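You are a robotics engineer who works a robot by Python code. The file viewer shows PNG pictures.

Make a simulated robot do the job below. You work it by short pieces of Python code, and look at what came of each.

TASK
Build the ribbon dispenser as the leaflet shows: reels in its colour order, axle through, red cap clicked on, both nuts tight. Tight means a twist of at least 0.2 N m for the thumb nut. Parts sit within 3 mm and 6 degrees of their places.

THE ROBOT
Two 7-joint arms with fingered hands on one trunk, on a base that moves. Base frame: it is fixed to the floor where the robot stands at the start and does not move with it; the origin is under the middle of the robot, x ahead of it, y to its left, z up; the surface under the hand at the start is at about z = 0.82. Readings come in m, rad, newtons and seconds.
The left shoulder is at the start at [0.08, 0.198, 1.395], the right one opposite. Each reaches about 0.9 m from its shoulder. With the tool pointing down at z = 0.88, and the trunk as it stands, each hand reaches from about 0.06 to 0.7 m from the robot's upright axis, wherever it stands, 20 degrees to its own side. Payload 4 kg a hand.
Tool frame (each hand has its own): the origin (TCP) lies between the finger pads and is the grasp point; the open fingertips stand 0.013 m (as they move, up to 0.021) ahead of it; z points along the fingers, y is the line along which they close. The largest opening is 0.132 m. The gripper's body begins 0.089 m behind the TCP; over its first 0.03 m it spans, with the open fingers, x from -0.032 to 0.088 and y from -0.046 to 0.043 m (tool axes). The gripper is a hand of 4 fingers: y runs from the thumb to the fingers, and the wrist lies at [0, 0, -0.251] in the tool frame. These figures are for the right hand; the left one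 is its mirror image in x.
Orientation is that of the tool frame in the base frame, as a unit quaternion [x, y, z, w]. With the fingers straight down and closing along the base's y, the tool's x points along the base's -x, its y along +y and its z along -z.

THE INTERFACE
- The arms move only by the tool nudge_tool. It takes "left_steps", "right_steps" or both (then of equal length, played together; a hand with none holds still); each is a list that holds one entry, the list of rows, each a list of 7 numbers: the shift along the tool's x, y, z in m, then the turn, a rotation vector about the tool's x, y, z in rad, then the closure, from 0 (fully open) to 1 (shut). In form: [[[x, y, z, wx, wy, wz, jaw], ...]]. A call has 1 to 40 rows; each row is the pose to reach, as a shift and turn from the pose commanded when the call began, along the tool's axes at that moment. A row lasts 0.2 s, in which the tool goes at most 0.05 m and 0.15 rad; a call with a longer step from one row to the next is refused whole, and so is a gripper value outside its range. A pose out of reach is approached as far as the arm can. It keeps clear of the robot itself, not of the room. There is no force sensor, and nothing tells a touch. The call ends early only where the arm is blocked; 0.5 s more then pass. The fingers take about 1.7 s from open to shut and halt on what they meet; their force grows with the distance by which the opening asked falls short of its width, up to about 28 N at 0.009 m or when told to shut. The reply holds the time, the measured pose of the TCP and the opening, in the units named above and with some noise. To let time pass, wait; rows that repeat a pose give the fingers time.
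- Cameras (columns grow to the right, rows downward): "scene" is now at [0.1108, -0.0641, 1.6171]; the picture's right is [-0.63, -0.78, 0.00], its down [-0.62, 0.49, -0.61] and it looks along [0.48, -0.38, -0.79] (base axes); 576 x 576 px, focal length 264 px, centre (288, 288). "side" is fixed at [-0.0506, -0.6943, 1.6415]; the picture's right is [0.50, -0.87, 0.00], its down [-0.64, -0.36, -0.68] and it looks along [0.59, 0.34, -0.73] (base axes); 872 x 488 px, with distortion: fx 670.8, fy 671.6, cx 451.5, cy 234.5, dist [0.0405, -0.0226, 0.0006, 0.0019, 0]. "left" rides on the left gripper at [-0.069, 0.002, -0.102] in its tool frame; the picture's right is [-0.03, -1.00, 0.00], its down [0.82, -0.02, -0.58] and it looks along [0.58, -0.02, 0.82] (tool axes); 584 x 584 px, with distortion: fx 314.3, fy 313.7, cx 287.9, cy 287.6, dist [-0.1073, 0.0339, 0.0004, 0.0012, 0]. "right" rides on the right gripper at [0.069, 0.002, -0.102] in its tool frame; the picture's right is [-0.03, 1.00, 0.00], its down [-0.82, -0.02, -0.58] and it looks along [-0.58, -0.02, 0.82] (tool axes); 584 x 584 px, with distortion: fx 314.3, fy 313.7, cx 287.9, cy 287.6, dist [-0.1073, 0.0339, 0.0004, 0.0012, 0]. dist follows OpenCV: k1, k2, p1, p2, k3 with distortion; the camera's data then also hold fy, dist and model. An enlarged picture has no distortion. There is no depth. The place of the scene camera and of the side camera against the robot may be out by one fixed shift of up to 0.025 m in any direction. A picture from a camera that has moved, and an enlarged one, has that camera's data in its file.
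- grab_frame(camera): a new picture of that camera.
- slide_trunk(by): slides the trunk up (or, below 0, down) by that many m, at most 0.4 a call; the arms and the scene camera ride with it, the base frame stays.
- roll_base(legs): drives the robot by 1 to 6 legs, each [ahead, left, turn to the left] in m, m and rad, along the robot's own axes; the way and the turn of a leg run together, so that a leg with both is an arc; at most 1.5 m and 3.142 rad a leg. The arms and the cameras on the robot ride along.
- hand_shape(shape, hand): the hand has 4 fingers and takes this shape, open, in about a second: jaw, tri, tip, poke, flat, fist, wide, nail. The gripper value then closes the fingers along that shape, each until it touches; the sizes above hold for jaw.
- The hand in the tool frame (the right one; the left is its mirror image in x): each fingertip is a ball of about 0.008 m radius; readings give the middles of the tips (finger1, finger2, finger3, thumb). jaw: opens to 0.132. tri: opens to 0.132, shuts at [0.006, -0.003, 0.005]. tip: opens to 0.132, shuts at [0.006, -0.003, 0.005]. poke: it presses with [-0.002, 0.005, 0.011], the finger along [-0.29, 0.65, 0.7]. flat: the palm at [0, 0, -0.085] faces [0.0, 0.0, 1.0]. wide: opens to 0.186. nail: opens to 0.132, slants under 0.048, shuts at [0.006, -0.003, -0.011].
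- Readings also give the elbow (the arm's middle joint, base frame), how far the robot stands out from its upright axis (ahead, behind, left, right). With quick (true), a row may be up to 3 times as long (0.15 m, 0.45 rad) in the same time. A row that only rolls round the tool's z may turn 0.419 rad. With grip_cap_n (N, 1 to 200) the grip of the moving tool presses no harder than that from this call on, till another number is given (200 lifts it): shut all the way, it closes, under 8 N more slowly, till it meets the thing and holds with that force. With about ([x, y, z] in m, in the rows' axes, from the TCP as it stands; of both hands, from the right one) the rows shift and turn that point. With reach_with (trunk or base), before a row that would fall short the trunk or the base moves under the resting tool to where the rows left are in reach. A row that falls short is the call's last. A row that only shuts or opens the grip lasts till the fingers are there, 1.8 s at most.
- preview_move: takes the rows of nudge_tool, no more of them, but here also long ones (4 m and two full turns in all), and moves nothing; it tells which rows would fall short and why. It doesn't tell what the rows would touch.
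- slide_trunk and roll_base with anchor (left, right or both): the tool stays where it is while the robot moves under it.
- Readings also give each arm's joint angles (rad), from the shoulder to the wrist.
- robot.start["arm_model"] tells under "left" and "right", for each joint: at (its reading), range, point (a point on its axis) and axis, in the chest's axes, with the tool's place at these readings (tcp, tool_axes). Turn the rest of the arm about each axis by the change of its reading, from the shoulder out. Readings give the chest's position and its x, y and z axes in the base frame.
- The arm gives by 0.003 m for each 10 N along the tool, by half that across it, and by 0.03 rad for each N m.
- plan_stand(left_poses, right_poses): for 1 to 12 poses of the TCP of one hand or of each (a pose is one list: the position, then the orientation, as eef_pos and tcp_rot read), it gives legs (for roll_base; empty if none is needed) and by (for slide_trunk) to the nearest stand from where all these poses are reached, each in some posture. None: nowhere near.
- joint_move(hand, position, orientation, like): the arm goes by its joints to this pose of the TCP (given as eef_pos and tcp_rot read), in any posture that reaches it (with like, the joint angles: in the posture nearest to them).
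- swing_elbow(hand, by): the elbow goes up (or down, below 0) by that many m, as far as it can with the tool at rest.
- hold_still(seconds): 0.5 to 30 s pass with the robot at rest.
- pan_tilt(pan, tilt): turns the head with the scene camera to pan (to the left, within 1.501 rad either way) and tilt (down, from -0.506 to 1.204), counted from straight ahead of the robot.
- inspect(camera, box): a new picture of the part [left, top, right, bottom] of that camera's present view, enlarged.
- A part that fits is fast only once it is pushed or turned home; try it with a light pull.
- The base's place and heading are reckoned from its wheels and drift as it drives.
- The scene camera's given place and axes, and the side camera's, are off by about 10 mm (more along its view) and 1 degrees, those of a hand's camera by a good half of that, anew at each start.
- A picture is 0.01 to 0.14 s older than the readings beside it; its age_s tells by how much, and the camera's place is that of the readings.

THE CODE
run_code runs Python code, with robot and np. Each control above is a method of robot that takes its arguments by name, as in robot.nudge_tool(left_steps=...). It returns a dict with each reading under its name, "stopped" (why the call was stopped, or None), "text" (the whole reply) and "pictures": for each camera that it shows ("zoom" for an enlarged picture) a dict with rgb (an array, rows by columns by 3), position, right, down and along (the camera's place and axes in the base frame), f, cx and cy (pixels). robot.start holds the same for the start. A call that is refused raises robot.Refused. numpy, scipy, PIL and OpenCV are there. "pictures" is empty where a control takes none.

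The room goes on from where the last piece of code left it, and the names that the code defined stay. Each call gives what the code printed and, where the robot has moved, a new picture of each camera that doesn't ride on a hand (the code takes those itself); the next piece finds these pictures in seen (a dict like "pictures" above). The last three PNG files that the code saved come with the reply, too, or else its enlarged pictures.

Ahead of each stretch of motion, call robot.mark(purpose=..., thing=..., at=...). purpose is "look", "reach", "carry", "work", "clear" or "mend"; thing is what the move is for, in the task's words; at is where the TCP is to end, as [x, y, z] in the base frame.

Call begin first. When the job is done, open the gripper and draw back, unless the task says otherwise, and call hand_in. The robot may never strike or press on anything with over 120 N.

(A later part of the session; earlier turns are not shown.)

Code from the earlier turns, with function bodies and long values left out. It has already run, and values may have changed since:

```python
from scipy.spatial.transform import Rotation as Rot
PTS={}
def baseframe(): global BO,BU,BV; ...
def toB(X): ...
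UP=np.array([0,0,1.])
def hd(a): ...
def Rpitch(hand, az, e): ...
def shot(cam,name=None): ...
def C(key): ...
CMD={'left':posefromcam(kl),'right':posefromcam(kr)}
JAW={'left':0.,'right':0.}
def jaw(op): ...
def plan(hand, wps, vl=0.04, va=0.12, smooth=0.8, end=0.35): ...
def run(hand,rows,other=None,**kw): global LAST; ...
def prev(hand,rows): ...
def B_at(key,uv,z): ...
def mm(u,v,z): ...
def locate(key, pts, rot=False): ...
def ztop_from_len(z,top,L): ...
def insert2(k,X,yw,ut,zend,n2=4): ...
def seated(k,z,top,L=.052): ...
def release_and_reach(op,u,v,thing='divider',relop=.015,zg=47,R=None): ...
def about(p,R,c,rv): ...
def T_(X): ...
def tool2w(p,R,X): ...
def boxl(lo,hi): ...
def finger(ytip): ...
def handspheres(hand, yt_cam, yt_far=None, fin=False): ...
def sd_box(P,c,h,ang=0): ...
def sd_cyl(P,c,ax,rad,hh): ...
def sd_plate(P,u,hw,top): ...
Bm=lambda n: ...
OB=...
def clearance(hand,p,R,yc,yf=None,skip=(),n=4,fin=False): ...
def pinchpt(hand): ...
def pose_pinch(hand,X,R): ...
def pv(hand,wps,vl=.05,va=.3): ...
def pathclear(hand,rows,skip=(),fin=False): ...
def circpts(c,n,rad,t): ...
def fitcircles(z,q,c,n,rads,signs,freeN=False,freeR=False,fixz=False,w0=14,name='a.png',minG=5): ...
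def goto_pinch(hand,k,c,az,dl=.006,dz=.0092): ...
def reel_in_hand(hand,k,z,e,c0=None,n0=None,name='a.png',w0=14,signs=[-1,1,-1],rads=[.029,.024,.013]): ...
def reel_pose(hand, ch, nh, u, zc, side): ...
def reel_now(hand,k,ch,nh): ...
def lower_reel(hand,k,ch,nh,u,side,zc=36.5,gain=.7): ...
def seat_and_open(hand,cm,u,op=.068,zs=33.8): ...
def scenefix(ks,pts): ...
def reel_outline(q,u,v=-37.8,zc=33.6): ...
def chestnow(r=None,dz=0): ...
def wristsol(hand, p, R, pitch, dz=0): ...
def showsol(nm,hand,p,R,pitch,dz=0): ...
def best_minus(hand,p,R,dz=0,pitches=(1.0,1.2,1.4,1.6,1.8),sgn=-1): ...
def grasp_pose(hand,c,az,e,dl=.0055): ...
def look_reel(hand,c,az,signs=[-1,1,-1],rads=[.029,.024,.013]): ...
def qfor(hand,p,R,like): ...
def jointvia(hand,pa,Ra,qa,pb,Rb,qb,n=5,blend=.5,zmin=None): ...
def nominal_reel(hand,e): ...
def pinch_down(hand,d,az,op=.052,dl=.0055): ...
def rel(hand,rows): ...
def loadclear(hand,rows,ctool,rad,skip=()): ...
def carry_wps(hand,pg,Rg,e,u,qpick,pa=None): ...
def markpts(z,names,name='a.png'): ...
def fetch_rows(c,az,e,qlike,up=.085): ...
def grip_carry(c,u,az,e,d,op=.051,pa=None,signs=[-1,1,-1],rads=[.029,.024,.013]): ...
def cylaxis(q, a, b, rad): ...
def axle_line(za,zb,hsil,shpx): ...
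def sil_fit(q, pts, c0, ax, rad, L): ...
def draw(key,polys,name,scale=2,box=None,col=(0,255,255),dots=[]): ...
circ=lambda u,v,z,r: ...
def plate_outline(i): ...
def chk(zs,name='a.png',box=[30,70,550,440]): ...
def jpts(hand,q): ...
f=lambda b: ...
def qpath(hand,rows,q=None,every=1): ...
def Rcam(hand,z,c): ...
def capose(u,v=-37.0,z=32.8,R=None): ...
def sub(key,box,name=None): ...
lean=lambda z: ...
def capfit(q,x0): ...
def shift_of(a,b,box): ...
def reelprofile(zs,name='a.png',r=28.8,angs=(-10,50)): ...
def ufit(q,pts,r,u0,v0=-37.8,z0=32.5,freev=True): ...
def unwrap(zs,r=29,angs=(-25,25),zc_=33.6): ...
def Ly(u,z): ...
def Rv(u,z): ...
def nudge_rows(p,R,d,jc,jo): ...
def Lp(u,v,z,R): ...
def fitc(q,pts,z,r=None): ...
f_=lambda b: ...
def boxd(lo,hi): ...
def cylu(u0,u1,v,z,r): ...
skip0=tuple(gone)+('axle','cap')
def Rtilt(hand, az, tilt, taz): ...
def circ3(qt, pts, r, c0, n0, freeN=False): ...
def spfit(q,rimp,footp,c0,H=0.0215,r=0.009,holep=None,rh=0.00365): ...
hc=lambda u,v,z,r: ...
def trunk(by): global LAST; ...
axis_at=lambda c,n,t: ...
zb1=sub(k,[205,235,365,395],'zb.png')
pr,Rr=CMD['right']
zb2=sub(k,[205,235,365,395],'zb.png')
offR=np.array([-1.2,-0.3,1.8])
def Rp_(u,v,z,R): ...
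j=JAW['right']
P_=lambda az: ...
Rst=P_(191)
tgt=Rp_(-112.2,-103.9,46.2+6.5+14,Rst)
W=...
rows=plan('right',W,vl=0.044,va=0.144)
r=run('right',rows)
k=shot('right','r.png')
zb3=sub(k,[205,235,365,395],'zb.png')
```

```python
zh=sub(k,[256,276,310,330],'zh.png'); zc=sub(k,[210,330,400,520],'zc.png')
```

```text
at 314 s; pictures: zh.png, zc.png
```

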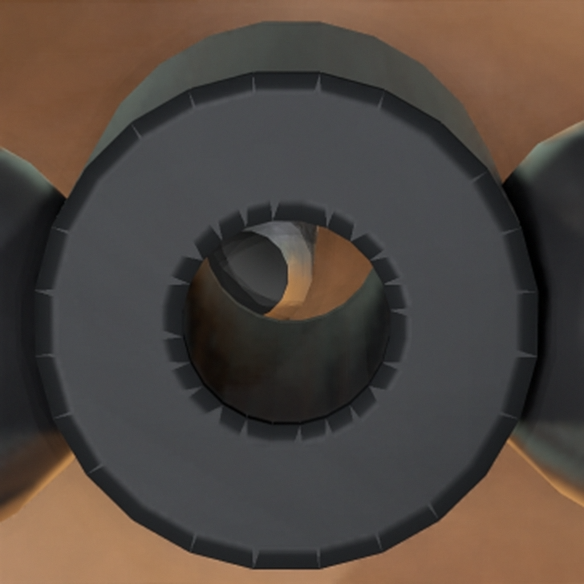

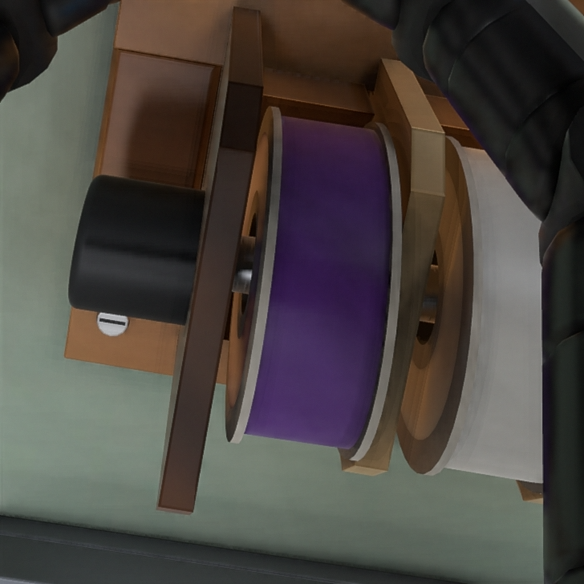

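```python
pvR,RvR=locate(k,[(zb3,'cFR',196,70),(zc,'cBR',64,357),(zc,'screwR',113,321),(zh,'studR',243,273),(zb3,'d7bnR',295,353),(zb3,'d7bnL',327,356),(zc,'d7tfR',157,508),(zc,'d7tfL',193,513)])
q=C(zh)
rimp=[(35,290),(52,228),(84,172),(131,122),(190,88),(253,72),(320,72),(384,88),(487,173),(520,230),(537,292),(537,356),(521,420),(439,520),(383,553),(319,570),(252,570),(188,553),(85,474),(51,418),(35,355)]
footp=[(125,95),(165,56),(213,32),(265,21),(318,22),(370,36),(417,63),(458,105)]
holep=[(185,320),(200,268),(235,232),(288,219),(340,233),(375,268),(389,322),(375,374),(340,408),(288,422),(236,408),(200,374)]
hb=[(209,265),(230,298),(262,317),(290,322),(320,316),(352,297),(374,268)]
xs,e_=spfit(q,rimp,footp,np.array([-112,-104,53.5]),r=0.00905,holep=holep); print(xs,e_)
print(fitc(q,hb,xs[2]+0.5),fitc(q,hb,xs[2]+0.5,3.65),fitc(q,footp,xs[2]+0.4))
print('stud',B_at(zh,(243,273),0.0462),'pinch',toB(pvR+RvR@pinchpt('right'))*1000)
```

```text
res [-1.  -1.7 -0.5  1.8 -0.6 -0.5 -0.1  1.8  0.7 -4.1  2.5 -1.4 -0.1 -0.8 -0.7 -0. ] extra [ 0.   0.8 -0.2  2.3  0.3  0.2] TCP [-113.  -119.3   79.6]
[-110.587 -106.877   52.17     0.025   -0.011] 0.2
(array([-110.42, -107.04,    3.7 ]), 0.04) (array([-110.42, -106.98,    3.7 ]), 0.06) (array([-110.6 , -107.14,    8.83]), 0.05)
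stud [-112.2 -104.    46.2] pinch [-110.3636 -106.0515   66.6322]
at 314 s; pictures: none, as the robot has not moved
```

```python
pr,Rr=CMD['right']; d0=BU*(-0.0016)+BV*0.0028
rows=[(pr+d0*0.7-UP*0.001,Rr,j),(pr+d0-UP*0.0028,Rr,j),(pr+d0-UP*0.0038,Rr,j)]
r=run('right',rows)
k=shot('right'); zh=sub(k,[256,276,310,330],'zh.png')
```

```text
t=315.8 right stop=None B=[-116.  -115.1   75.1] err(uvz)=[-0.8 -1.   1.2] rot=[2. 5. 0.] gap=0.0133 q=[-0.476, -0.464, 1.3, 0.773, 1.403, -2.606, 0.257]
at 316 s; pictures: scene, side, zh.png
```

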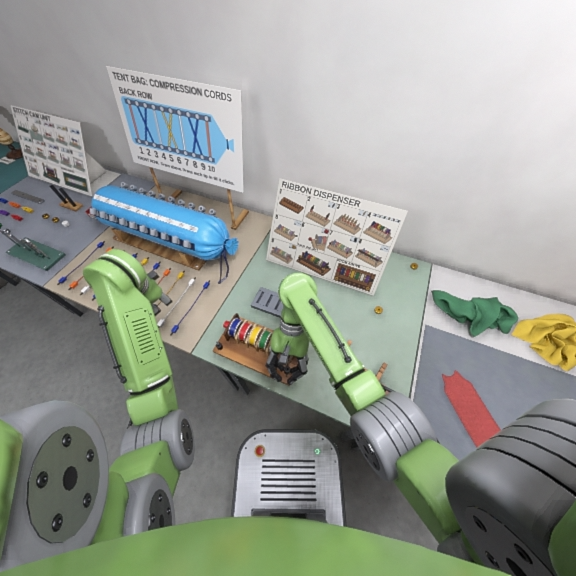

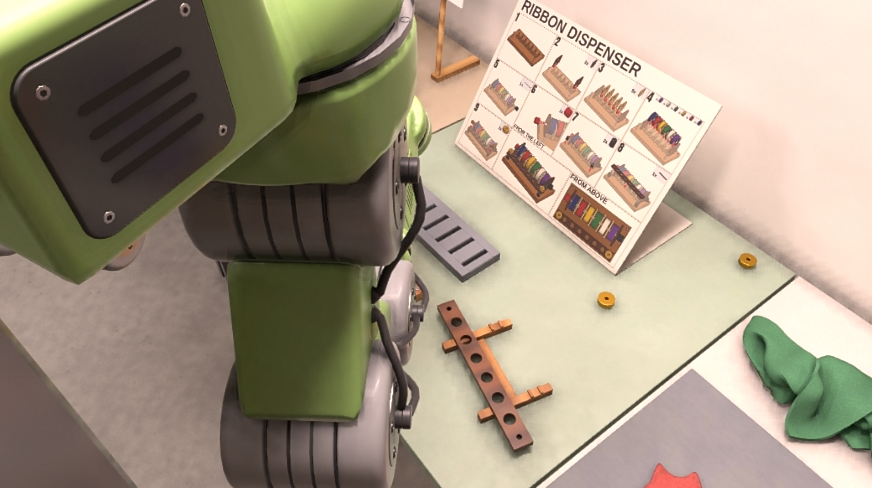

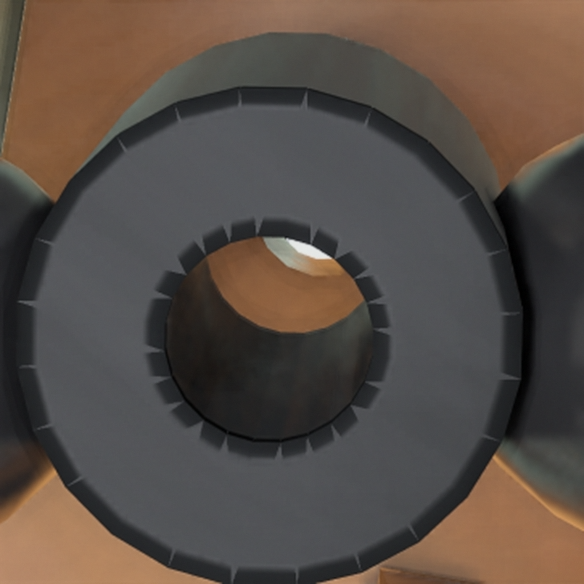

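```python
print(r['right_fingertips'])
zb4=sub(k,[205,235,365,395],'zb.png'); zc=sub(k,[210,330,400,520],'zc.png')
```

```text
[[0.0182, 0.0137, 0.0055], [-0.0178, 0.0135, 0.0055], [-0.0186, -0.0142, 0.0054], [0.0184, -0.0138, 0.0048]]
at 316 s; pictures: zb.png, zc.png
```

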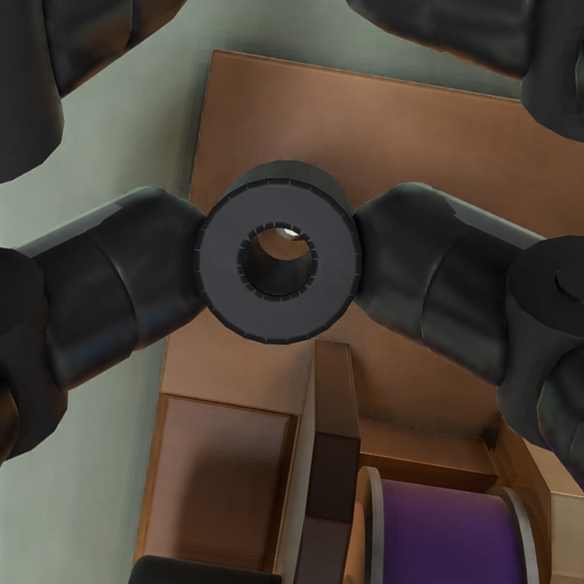

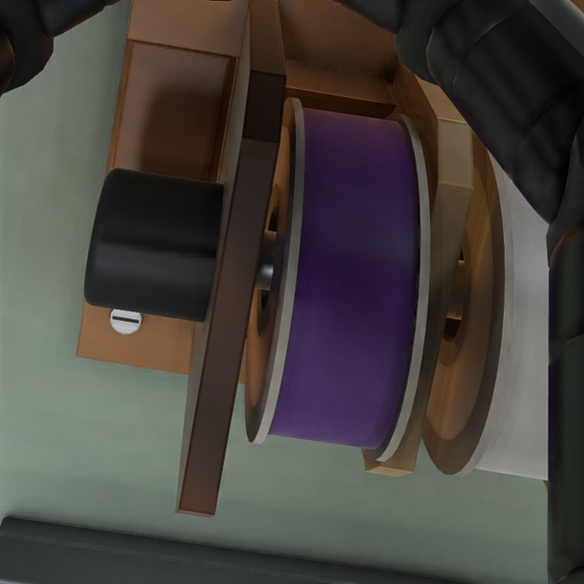

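```python
pvR,RvR=locate(k,[(zb4,'cFR',214,50),(zc,'cBR',77,356),(zc,'screwR',126,319),(zh,'studR',325,213),(zb4,'d7bnR',315,341),(zb4,'d7bnL',349,344),(zc,'d7tfR',176,511),(zc,'d7tfL',213,516)])
q=C(zh)
rimp=[(18,301),(35,239),(119,137),(238,87),(307,87),(372,105),(474,191),(505,250),(522,314),(521,379),(503,441),(420,538),(363,570),(170,566),(68,487),(35,431),(19,367)]
footp=[(145,85),(195,52),(265,32),(325,34),(385,52),(435,85),(472,130)]
holep=[(166,338),(181,285),(217,249),(270,236),(322,250),(357,286),(372,339),(357,391),(322,427),(270,440),(217,426),(181,391)]
hb=[(207,260),(222,295),(255,322),(297,333),(335,324),(364,300)]
xs,e_=spfit(q,rimp,footp,np.array([-113,-103,48.5]),r=0.00905,holep=holep); print(xs,e_)
print(fitc(q,hb,xs[2]+0.5,3.7))
print('stud',B_at(zh,(325,213),0.0462),'pinch',toB(pvR+RvR@pinchpt('right'))*1000)
draw(zh,[hc(-112.2,-103.9,46.2,2),hc(-112.2,-103.9,45.2,3)],'a.png',scale=2,box=[150,130,420,400])
```

```text
res [-0.4 -1.1 -1.5  1.9 -0.3 -0.4 -0.8  1.7  1.3 -4.4  2.  -1.6  0.9 -0.7  0.5  0.2] extra [ 0.1  0.3 -0.   2.1  0.3 -1.2] TCP [-116.1 -115.4   75.4]
[-113.393 -102.655   48.206   -0.01     0.002] 0.1
(array([-113.21, -102.8 ,    3.72]), 0.04)
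stud [-112.2 -104.    46.2] pinch [-113.3954 -102.2051   62.4853]
at 316 s; pictures: a.png
```

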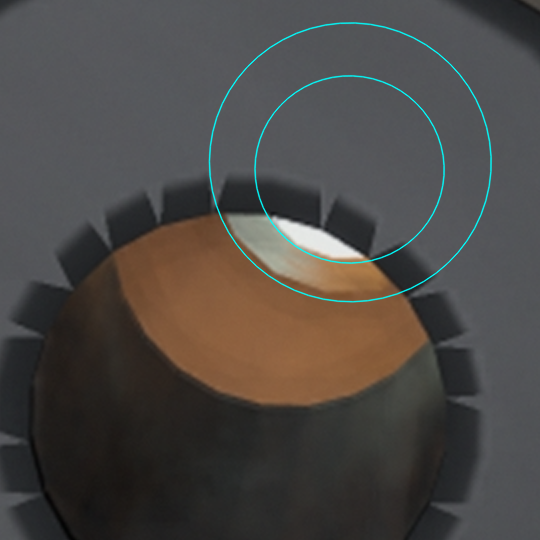

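```python
pr,Rr=CMD['right']; d0=BU*(0.00085)+BV*(-0.001)
rows=[(pr+d0-UP*h/1000,Rr,j) for h in (0.3,2,4.5,7.5,10)]
r=run('right',rows); print(r['right_fingertips'])
k=shot('right'); zh=sub(k,[256,276,310,330],'zh.png')
```

```text
t=317.4 right stop=None B=[-114.8 -115.7   66. ] err(uvz)=[-0.5 -0.6  2.1] rot=[2. 5. 0.] gap=0.0125 q=[-0.478, -0.447, 1.257, 0.787, 1.377, -2.574, 0.229]
[[0.0182, 0.0137, 0.0055], [-0.0186, 0.0151, 0.0058], [-0.0186, -0.0142, 0.0054], [0.0184, -0.0138, 0.0048]]
at 317 s; pictures: scene, side, zh.png
```

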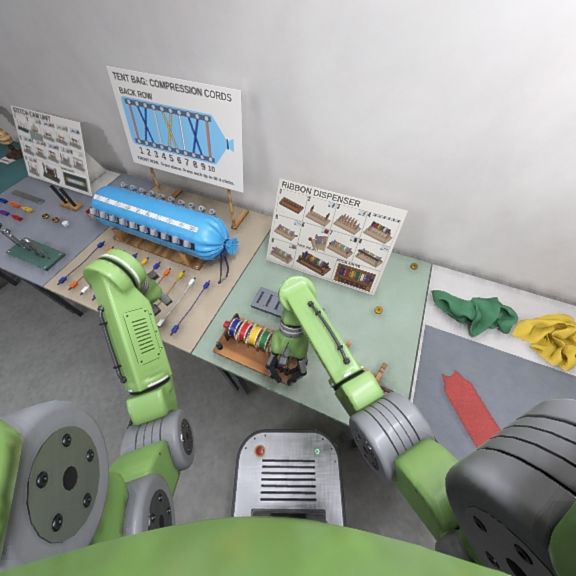

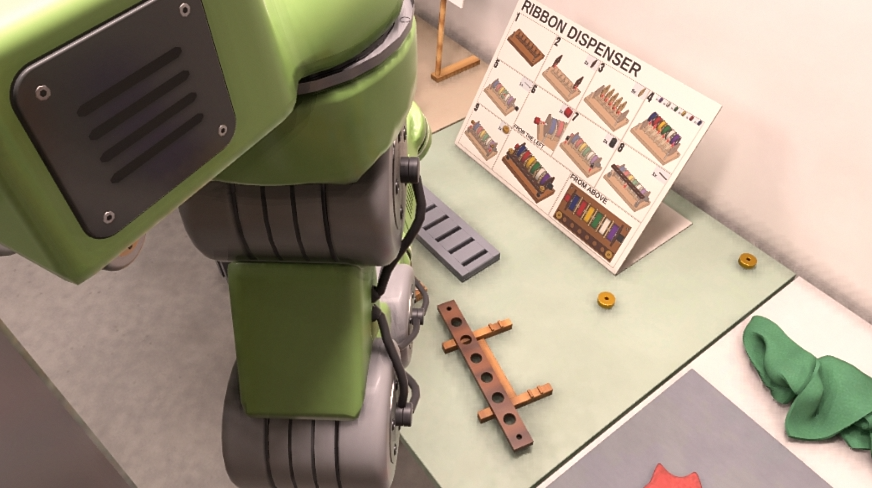

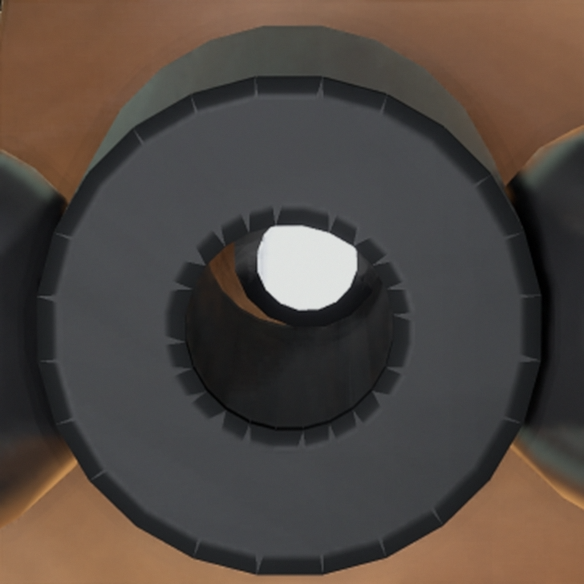

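```python
pr,Rr=CMD['right']; d0=BU*0.0004
rows=[(pr+d0-UP*h/1000,Rr,j) for h in (4,12,20,27,33,36.5,38.2)]
rows.append((rows[-1][0],Rr,jaw(0.034)))
r=run('right',rows); print(r['right_fingertips'])
k=shot('right','r.png'); zb=sub(k,[205,235,365,395],'zb.png')
```

```text
t=319.6 right stop=None B=[-113.7 -115.6   29.4] err(uvz)=[ 0.2 -0.5  3.7] rot=[2. 5. 0.] gap=0.0343 q=[-0.483, -0.372, 1.087, 0.819, 1.272, -2.447, 0.112]
[[0.0185, 0.0247, 0.0052], [-0.0182, 0.0245, 0.0045], [-0.018, -0.0252, 0.0054], [0.0178, -0.0248, 0.0049]]
at 320 s; pictures: scene, side, r.png, zb.png
```

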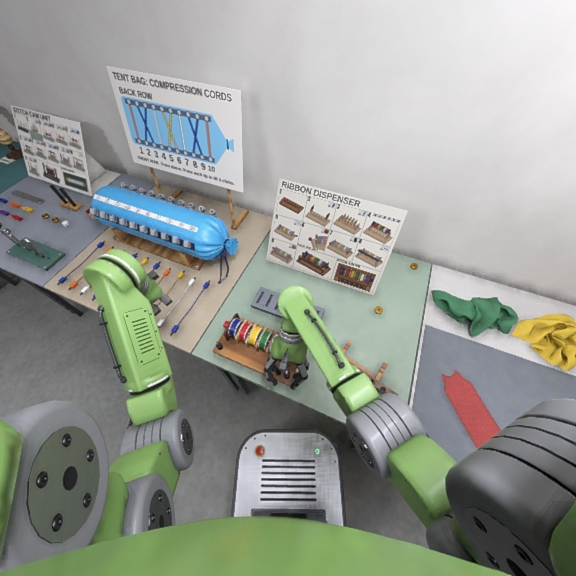

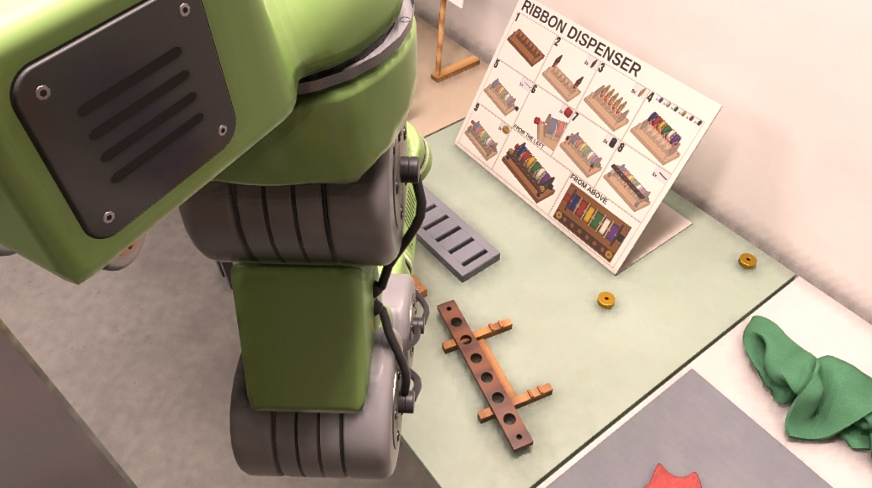

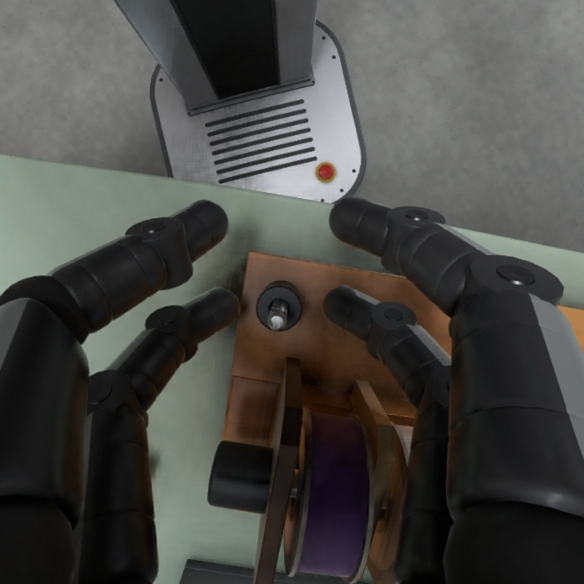

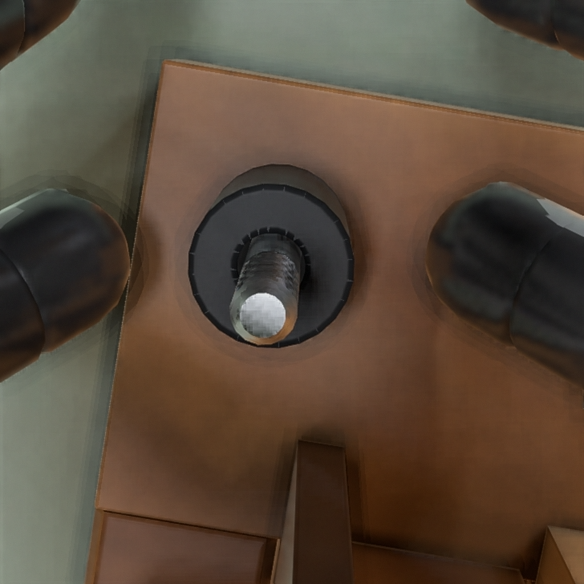

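```python
ksd=shot('side'); z1=sub(ksd,[490,130,680,275],'z1.png'); z2=sub(ksd,[415,285,570,465],'z2.png')
ks=shot('scene'); z3=sub(ks,[325,225,400,300],'z3.png')
for n in ['barL','bh1','bh2','bh3','bh4','bh5','bh6','barR']: print(n,np.round(toB(PTS[n])*1000,1))
```

```text
barL [-184.    13.5    5.2]
bh1 [-210.5    6.9    5.2]
bh2 [-243.1   -1.1    5.2]
bh3 [-276.1   -9.     5.1]
bh4 [-309.2  -17.4    5.2]
bh5 [-342.1  -25.2    5.1]
bh6 [-375.   -33.2    5.2]
barR [-401.2  -39.5    5.2]
at 320 s; pictures: z1.png, z2.png, z3.png
```

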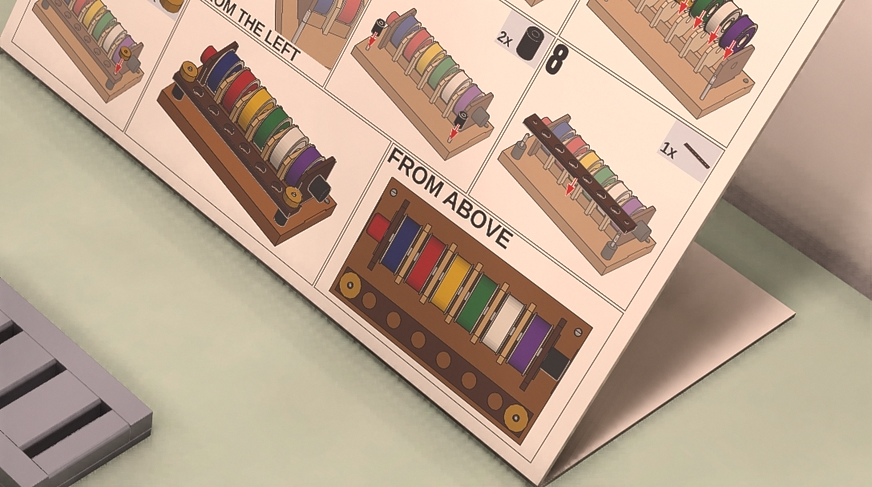

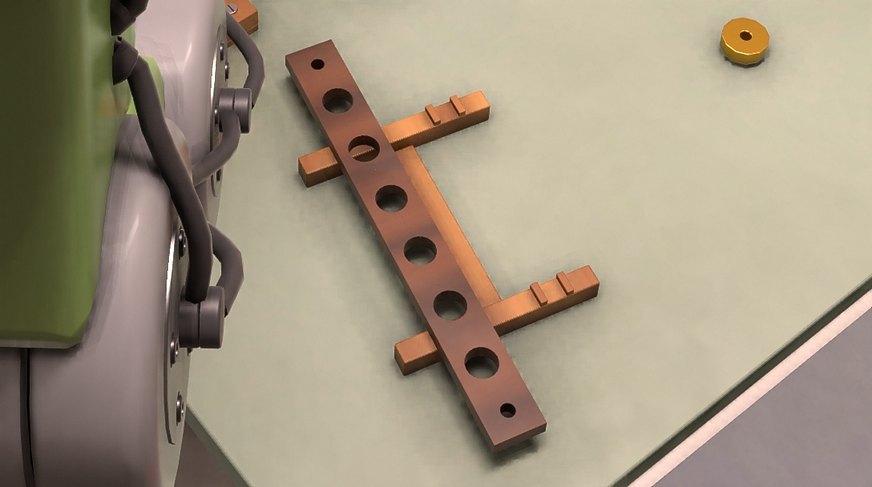

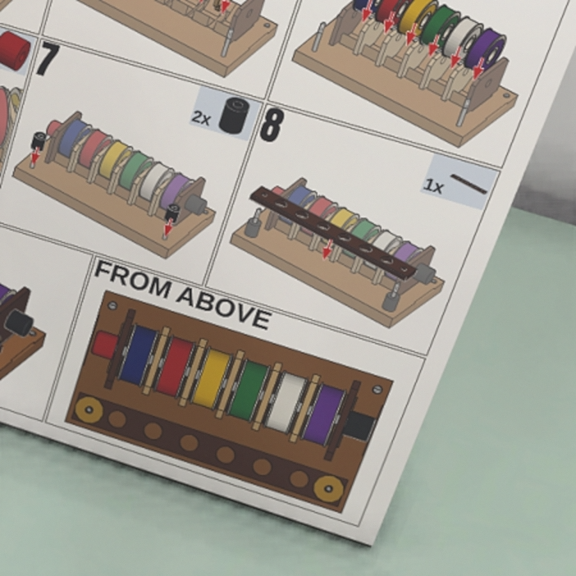

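```python
OB['ribbon3']=cylu(6,28,-37.8,33.6,27); OB['ribbon4']=cylu(-28,-6,-37.8,33.6,27)
skb=skip0+('sp1','sp2','bar','stand','reel3','reel4')
for th in (0,5,8,10):
    R=Rtilt('right',90,th,0)
    print(th,[(dz,[clearance('right',mm(0,-103.9,26.5+dz)-R[:,2]*0.005,R,y,y,skip=skb,n=1)[0][:2] for y in (21,27)]) for dz in (0,5,10,15)])
Cb=(PTS['barL']+PTS['barR'])/2; db=PTS['barL']-PTS['barR']; azb=np.degrees(np.arctan2(db@BU,db@BV)); print(toB(Cb)*1000,azb)
Rb=Rtilt('right',azb,8,azb-90)
pb=mm(*(toB(Cb)[:2]*1000),0.5)-Rb[:,2]*0.005-(mm(*offR)-mm(0,0,0))
pr,Rr=CMD['right']
W=[(pr+UP*0.05-BV*0.004,Rr,JAW['right'],0.6),(mm(-190,-100,90),Rtilt('right',150,17,160),jaw(0.04)),(mm(-270,-45,75),Rtilt('right',100,6,30),jaw(0.046)),(pb-Rb[:,2]*0.04,Rb,jaw(0.048))]
rows=plan('right',W,vl=0.04,va=0.144)
print(len(rows),pathclear('right',rows,skip0+('sp2',))); qpath('right',rows,every=3)
```

```text
0 [(0, [(-3.8, 'ribbon3'), (-8.1, 'ribbon3')]), (5, [(-1.9, 'ribbon3'), (-5.8, 'ribbon3')]), (10, [(0.6, 'ribbon3'), (-2.9, 'ribbon3')]), (15, [(3.6, 'ribbon3'), (0.2, 'ribbon3')])]
5 [(0, [(-1.2, 'ribbon3'), (-5.1, 'ribbon3')]), (5, [(1.0, 'ribbon3'), (-2.5, 'ribbon3')]), (10, [(3.7, 'ribbon3'), (0.2, 'ribbon3')]), (15, [(6.6, 'ribbon3'), (3.0, 'ribbon3')])]
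8 [(0, [(0.5, 'ribbon3'), (-3.1, 'ribbon3')]), (5, [(2.8, 'ribbon3'), (-0.6, 'ribbon3')]), (10, [(5.5, 'ribbon3'), (1.9, 'ribbon3')]), (15, [(8.3, 'ribbon3'), (4.4, 'ribbon3')])]
10 [(0, [(1.7, 'ribbon3'), (-1.8, 'ribbon3')]), (5, [(4.1, 'ribbon3'), (0.6, 'ribbon3')]), (10, [(6.7, 'ribbon3'), (2.9, 'ribbon3')]), (15, [(9.3, 'plate3'), (5.3, 'ribbon3')])]
[-292.5955  -12.9887    5.2092] 76.30244984713948
18 [(12.3, 3, 'stud-1', 'fingerFar'), (12.9, 0, 'stud-1', 'fingerFar')]
[-114. -116.   39.] [-0.48 -0.38  1.13  0.8   1.3  -2.49  0.14] 0.0
[-134. -114.   80.] [-0.43 -0.61  1.36  0.89  1.34 -2.54  0.35] 0.0
[-179. -103.   88.] [-0.31 -0.9   1.41  1.18  1.18 -2.39  0.51] 0.0
[-217.  -82.   85.] [-0.21 -1.06  1.35  1.41  0.97 -2.2   0.66] 0.0
[-253.  -57.   78.] [-0.15 -1.14  1.28  1.55  0.73 -2.    0.85] 0.0
[-281.  -31.   58.] [-0.11 -1.11  1.23  1.53  0.54 -1.86  1.15] 0.0
[-290.  -19.   43.] [-0.1  -1.07  1.21  1.47  0.48 -1.82  1.31] 0.0
at 320 s; pictures: none, as the robot has not moved
```

```python
g=robot.preview_move(right_steps=[rel('right',rows)]); print(g['text'][:200])
assert 'every row is in reach' in g['text']
robot.mark(purpose='reach',thing='bar',at=pb.tolist())
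r=run('right',rows)
k=shot('right','r.png')
```

```text
every row is in reach
right fingertips at the last pose, as now bent (base frame): [[0.423, -0.492, 0.881], [0.401, -0.52, 0.881], [0.362, -0.491, 0.874], [0.384, -0.462, 0.874]]
t=323.7 right stop=None B=[-293.3  -20.    44.9] err(uvz)=[-3.4 -1.2  1.7] rot=[ 1.  0. -2.] gap=0.0474 q=[-0.098, -1.07, 1.189, 1.518, 0.501, -1.861, 1.325]
at 324 s; pictures: scene, side, r.png
```

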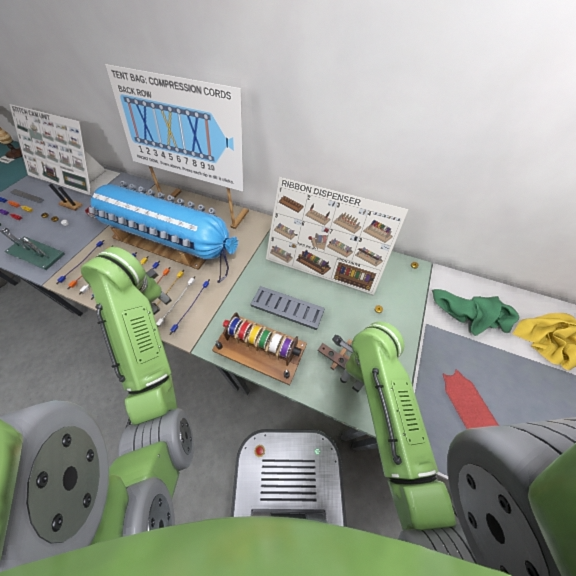

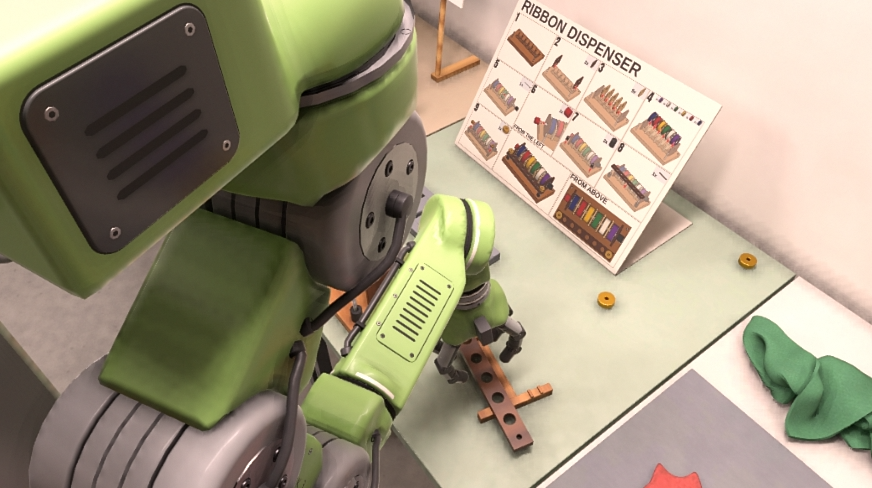

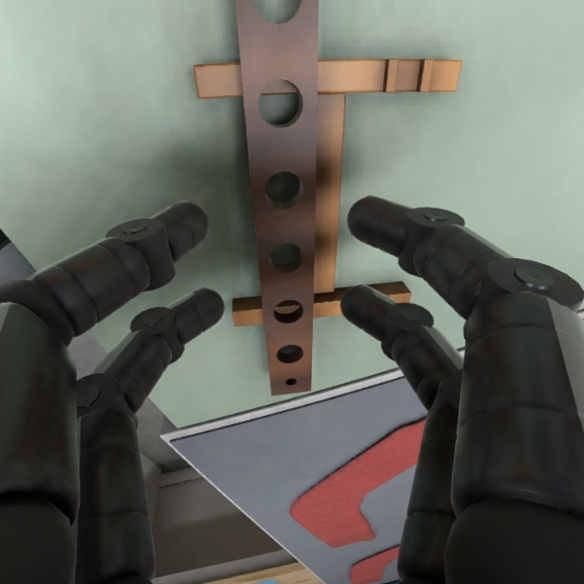

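```python
za=sub(k,[200,50,400,250],'za.png'); zb=sub(k,[205,235,365,395],'zb.png')
```

```text
at 324 s; pictures: za.png, zb.png
```

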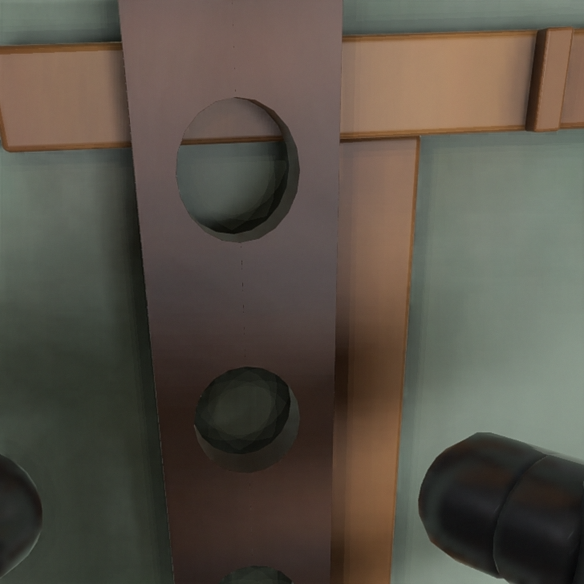

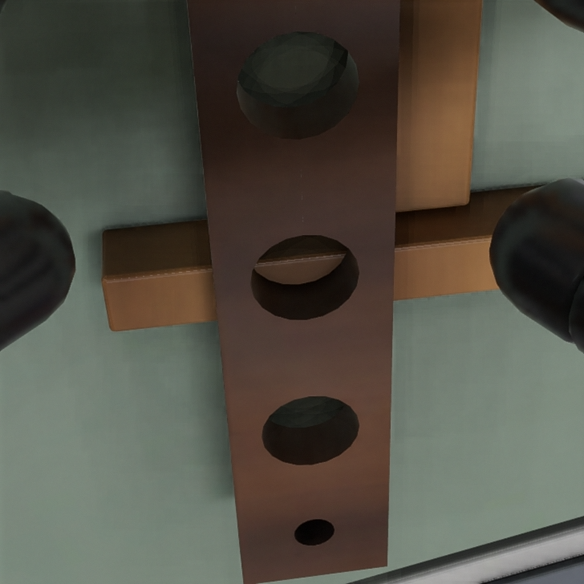

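```python
pvR,RvR=locate(k,[(za,'bh2',238,169),(za,'bh3',247,420),(zb,'bh4',298,85),(zb,'bh5',305,277),(zb,'bh6',311,430),(zb,'barR',314,532)])
print('cmd',toB(CMD['right'][0])*1000,'vis',toB(pvR)*1000,np.round(Rot.from_matrix(RvR@CMD['right'][1].T).as_rotvec()*1000,1))
q=C(za)
e1=[B_at(za,p,0.0052) for p in ((119,0),(174,583))]; e2=[B_at(za,p,0.0052) for p in ((342,0),(330,583))]
nb=hd(azb-90); cb=toB(Cb)*1000; nB=np.array([nb@BU,nb@BV,0])
print([round(float((np.array(x)-cb)@nB),2) for x in e1+e2])
print('hole top',fitc(q,[(194,420),(210,381),(246,367),(284,381),(300,420),(284,457),(246,473),(209,457)],5.2))
for z in (-3,-4.8): print('hole bottom',z,fitc(q,[(200,425),(215,446),(243,454),(272,443),(288,420),(291,400)],z))
print('small',fitc(C(zb),[(294,532),(314,519),(334,531),(314,545),(300,523),(328,541)],5.2))
```

```text
res [-0.1  0.   1.  -0.9 -1.4  1.2  0.2 -0.1 -0.2  0.2  0.9 -0.8] extra [ 0.9  0.1  0.1  0.3  0.4 -0.3] TCP [-292.1  -20.4   43.9]
cmd [-289.9125  -18.7734   43.2621] vis [-292.1371  -20.4331   43.8614] [ 1.6 -0.4 -0.3]
[-14.06, -14.14, 13.66, 13.83]
hole top (array([-276.43,   -9.23,    8.46]), 0.19)
hole bottom -3 (array([-276.78,   -8.87,    7.95]), 0.11)
hole bottom -4.8 (array([-277.36,   -8.8 ,    8.05]), 0.11)
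small (array([-401.37,  -39.69,    3.84]), 0.18)
at 324 s; pictures: none, as the robot has not moved
```

```python
offv=(pvR-CMD['right'][0])*np.array([0.85,0.85,1])+UP*0.0004
Rb=Rtilt('right',azb,6,azb-90)
Cb2=Cb-nb*0.00018
pb=mm(*(toB(Cb2)[:2]*1000),0.3)-Rb[:,2]*0.005-offv
rows=plan('right',[(pb-Rb[:,2]*0.014,Rb,jaw(0.044)),(pb,Rb,jaw(0.040),0.6)],vl=0.013)
r=run('right',rows)
k=shot('right'); za=sub(k,[180,0,400,220],'za.png'); zb=sub(k,[185,190,385,390],'zb.png'); zc=sub(k,[230,330,350,450],'zc.png')
```

```text
t=325.1 right stop=None B=[-292.5  -13.7    5.8] err(uvz)=[-2.  -1.5  1.5] rot=[1. 2. 0.] gap=0.0391 q=[-0.063, -0.949, 1.084, 1.442, 0.497, -1.801, 1.264]
at 325 s; pictures: scene, side, za.png, zb.png, zc.png
```

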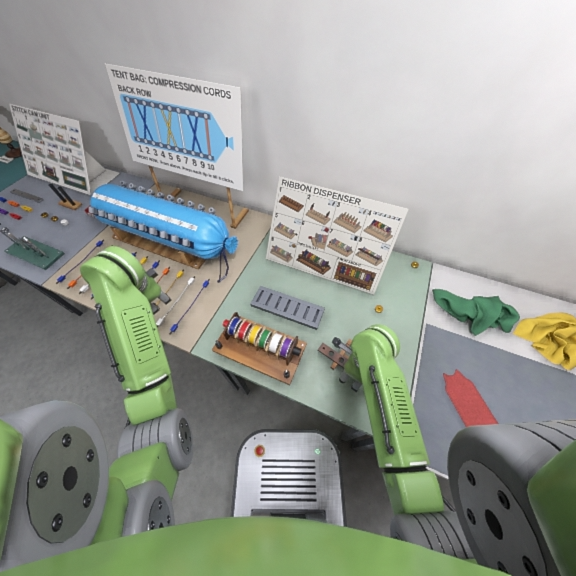

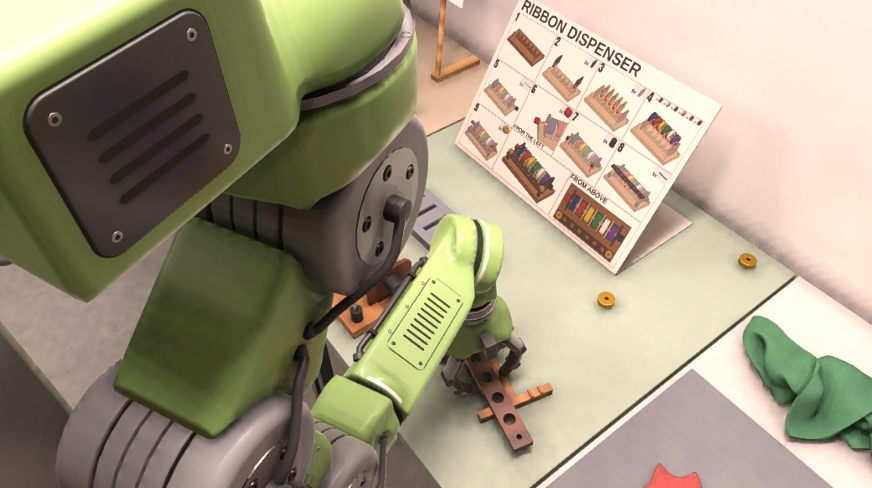

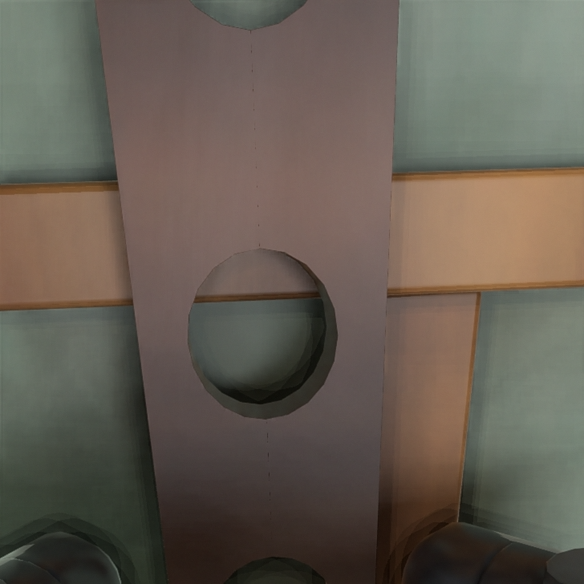

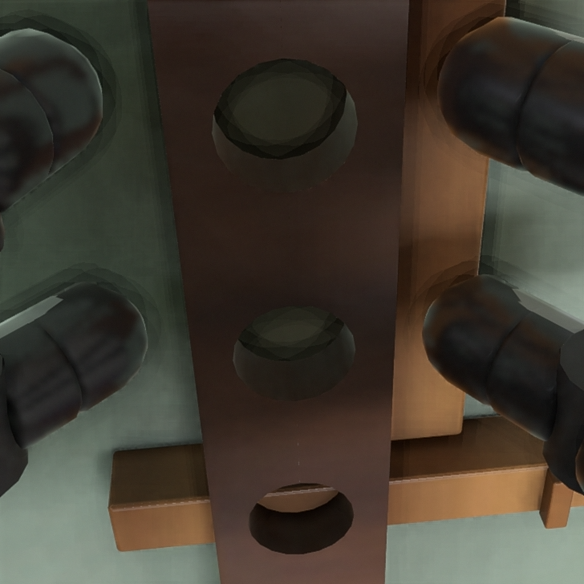

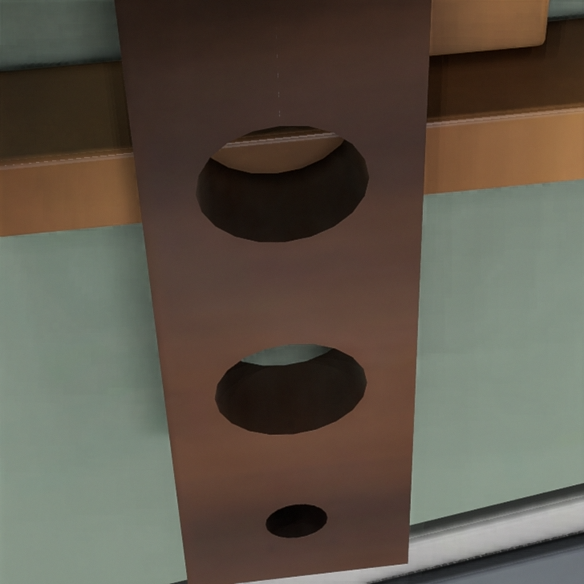

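```python
barpts=lambda za,zb,zc:[(za,'bh2',263,333),(zb,'bh3',285,126),(zb,'bh4',294,353),(zc,'bh5',282,184),(zc,'bh6',291,389),(zc,'barR',296,521)]
pvR,RvR=locate(k,barpts(za,zb,zc))
for t_ in r['right_fingertips']:
    X=pvR+RvR@np.array(t_); print(np.round([(X-Cb2)@hd(azb),(X-Cb2)@nb,toB(X)[2]],4)*1000)
for z in (-2.8,-4.8): print('hole bottom',z,fitc(C(zc),[(212,159),(240,170),(275,173),(310,166),(335,152)],z,8.4), toB(PTS['bh5'])*1000)
bar_in_tool0={n:RvR.T@(PTS[n]-pvR) for n in ('barL','barR')}; za0,zb0,zc0=za,zb,zc
```

```text
res [-0.3  0.5  1.  -1.2 -1.4  1.2  0.3 -0.5 -0.4  0.7  0.6 -0.4] extra [-0.7  0.4  0.1 -0.2  0.  -0.2] TCP [-291.9  -14.6    5.3]
[18.  26.7  3.3]
[-16.4  26.7   3.1]
[-17.5 -28.6  -2.3]
[ 18.1 -28.5  -3.4]
hole bottom -2.8 (array([-341.4 ,  -24.87,    8.93]), 0.14) [-342.0667  -25.1617    5.1258]
hole bottom -4.8 (array([-343.71,  -25.32,    9.1 ]), 0.18) [-342.0667  -25.1617    5.1258]
at 325 s; pictures: none, as the robot has not moved
```

```python
pr,Rr=CMD['right']; p1=pr+nb*0.0008
rows=[(p1,Rr,jaw(0.033)),(p1,Rr,1.0)]
r=run('right',rows,grip_cap_n=16); print(r['right_fingertips'])
k=shot('right'); za=sub(k,[180,0,400,220],'za.png'); zb=sub(k,[185,190,385,390],'zb.png'); zc=sub(k,[230,330,350,450],'zc.png')
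```

```text
t=326.6 right stop=None B=[-292.9  -13.1    4.7] err(uvz)=[-2.2 -1.7  0.4] rot=[-1.  3.  0.] gap=0.0276 q=[-0.059, -0.948, 1.084, 1.438, 0.497, -1.799, 1.258]
[[0.0177, 0.0173, 0.0043], [-0.0178, 0.019, 0.0039], [-0.0178, -0.0187, 0.0046], [0.0174, -0.0207, 0.0037]]
at 327 s; pictures: scene, side, za.png, zb.png, zc.png
```

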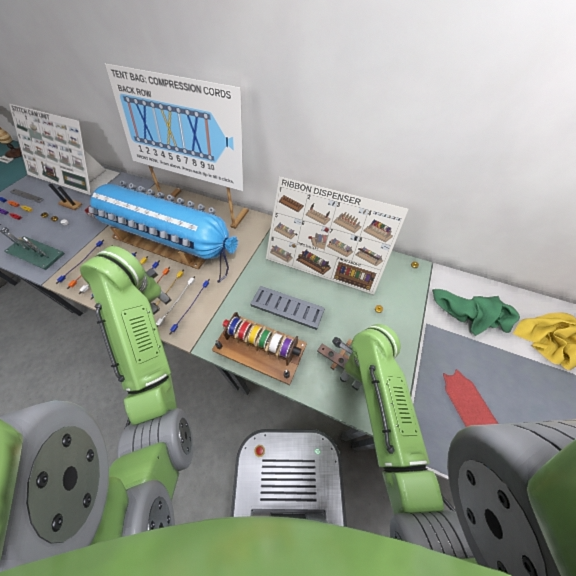

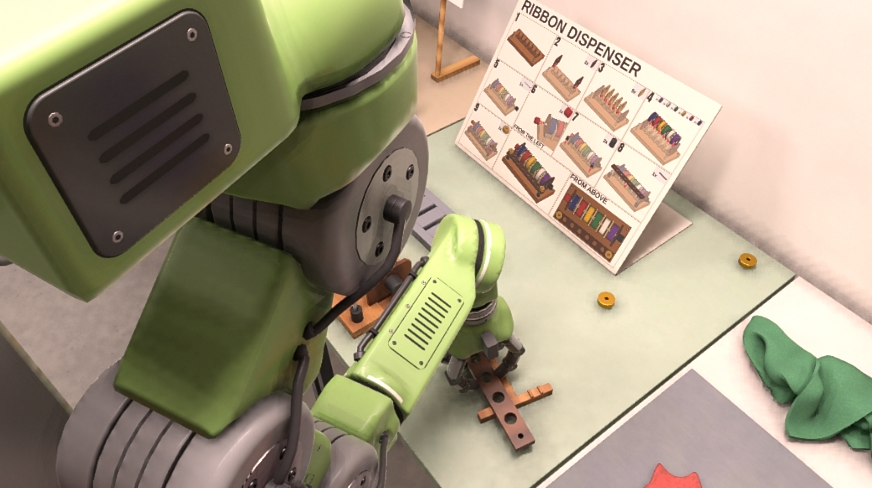

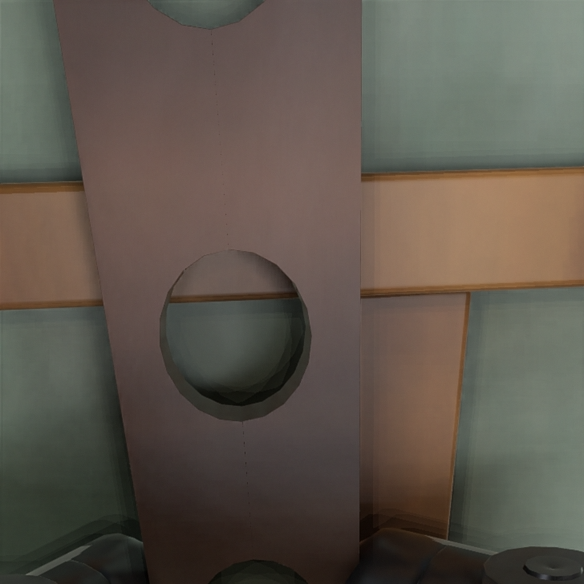

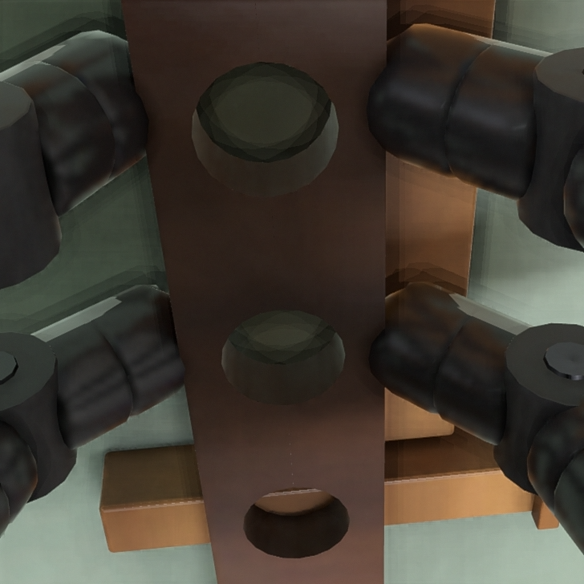

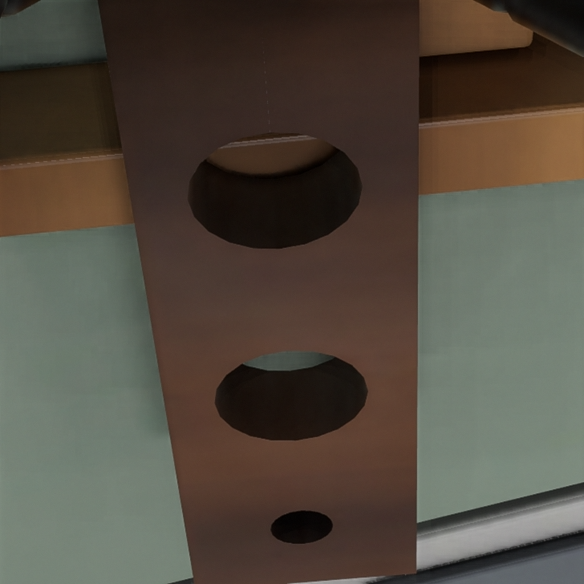

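```python
pr,Rr=CMD['right']; j=1.0
offR=np.array([-1.2,-1.0,1.3])
Rpl=Rtilt('right',90,3,0)
def Bp(u,v,z,R): return mm(*(np.array([u,v,z])-offR))-R[:,2]*0.005
robot.mark(purpose='carry',thing='bar',at=Bp(0,-103.9,26,Rpl).tolist())
R1_=Rtilt('right',84,5,-6)
W=[(pr+UP*0.025,Rr,j,0.6),(Bp(-270,-85,66,R1_),R1_,j),(Bp(-180,-112,74,Rpl),Rpl,j),(Bp(-40,-108,72,Rpl),Rpl,j),(Bp(0,-103.9,58,Rpl),Rpl,j,0.6)]
rows=plan('right',W,vl=0.034,va=0.1)
rows=[(p,R,1.0) for p,R,_ in rows]
def barclear(rows,skip):
    best=(1e9,)
    for i,(p,R,_) in enumerate(rows):
        P=np.array([toB(p+R@np.array([x,y,0.009]))*1000+offR for x in np.linspace(-0.125,0.125,51) for y in (-0.014,0,0.014)])
        for nm,f in OB.items():
            if nm in skip: continue
            d=float(np.min(f(P)))
            if d<best[0]: best=(round(d,1),i,nm)
    return best
sk_=skip0+('sp1','sp2','bar','stand','table')
print(len(rows),pathclear('right',[(p,R,jaw(0.028)) for p,R,_ in rows],sk_),barclear(rows[:-2],sk_),barclear(rows,sk_))
g=robot.preview_move(right_steps=[rel('right',rows)]); print(g['text'][:100])
assert 'every row is in reach' in g['text']
r=run('right',rows); print(r['right_fingertips'])
k=shot('right','r.png'); kl=shot('left','l.png')
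```

```text
14 [(11.4, 13, 'reel3', 'fingerCam'), (13.8, 12, 'plate5', 'fingerFar')] (16.7, 5, 'plate7') (8.0, 13, 'stud1')
every row is in reach
right fingertips at the last pose, as now bent (base frame): [[0.453, -0.181, 
t=329.9 right stop=None B=[   0.6 -103.7   61.7] err(uvz)=[-0.6 -0.6  0. ] rot=[ 3. -1. -4.] gap=0.0281 q=[-0.859, -0.325, 1.206, 0.817, 0.653, -2.073, 1.958]
[[0.0177, 0.0173, 0.0043], [-0.0178, 0.019, 0.0039], [-0.0178, -0.0187, 0.0046], [0.0174, -0.0207, 0.0037]]
at 330 s; pictures: scene, side, r.png, l.png
```

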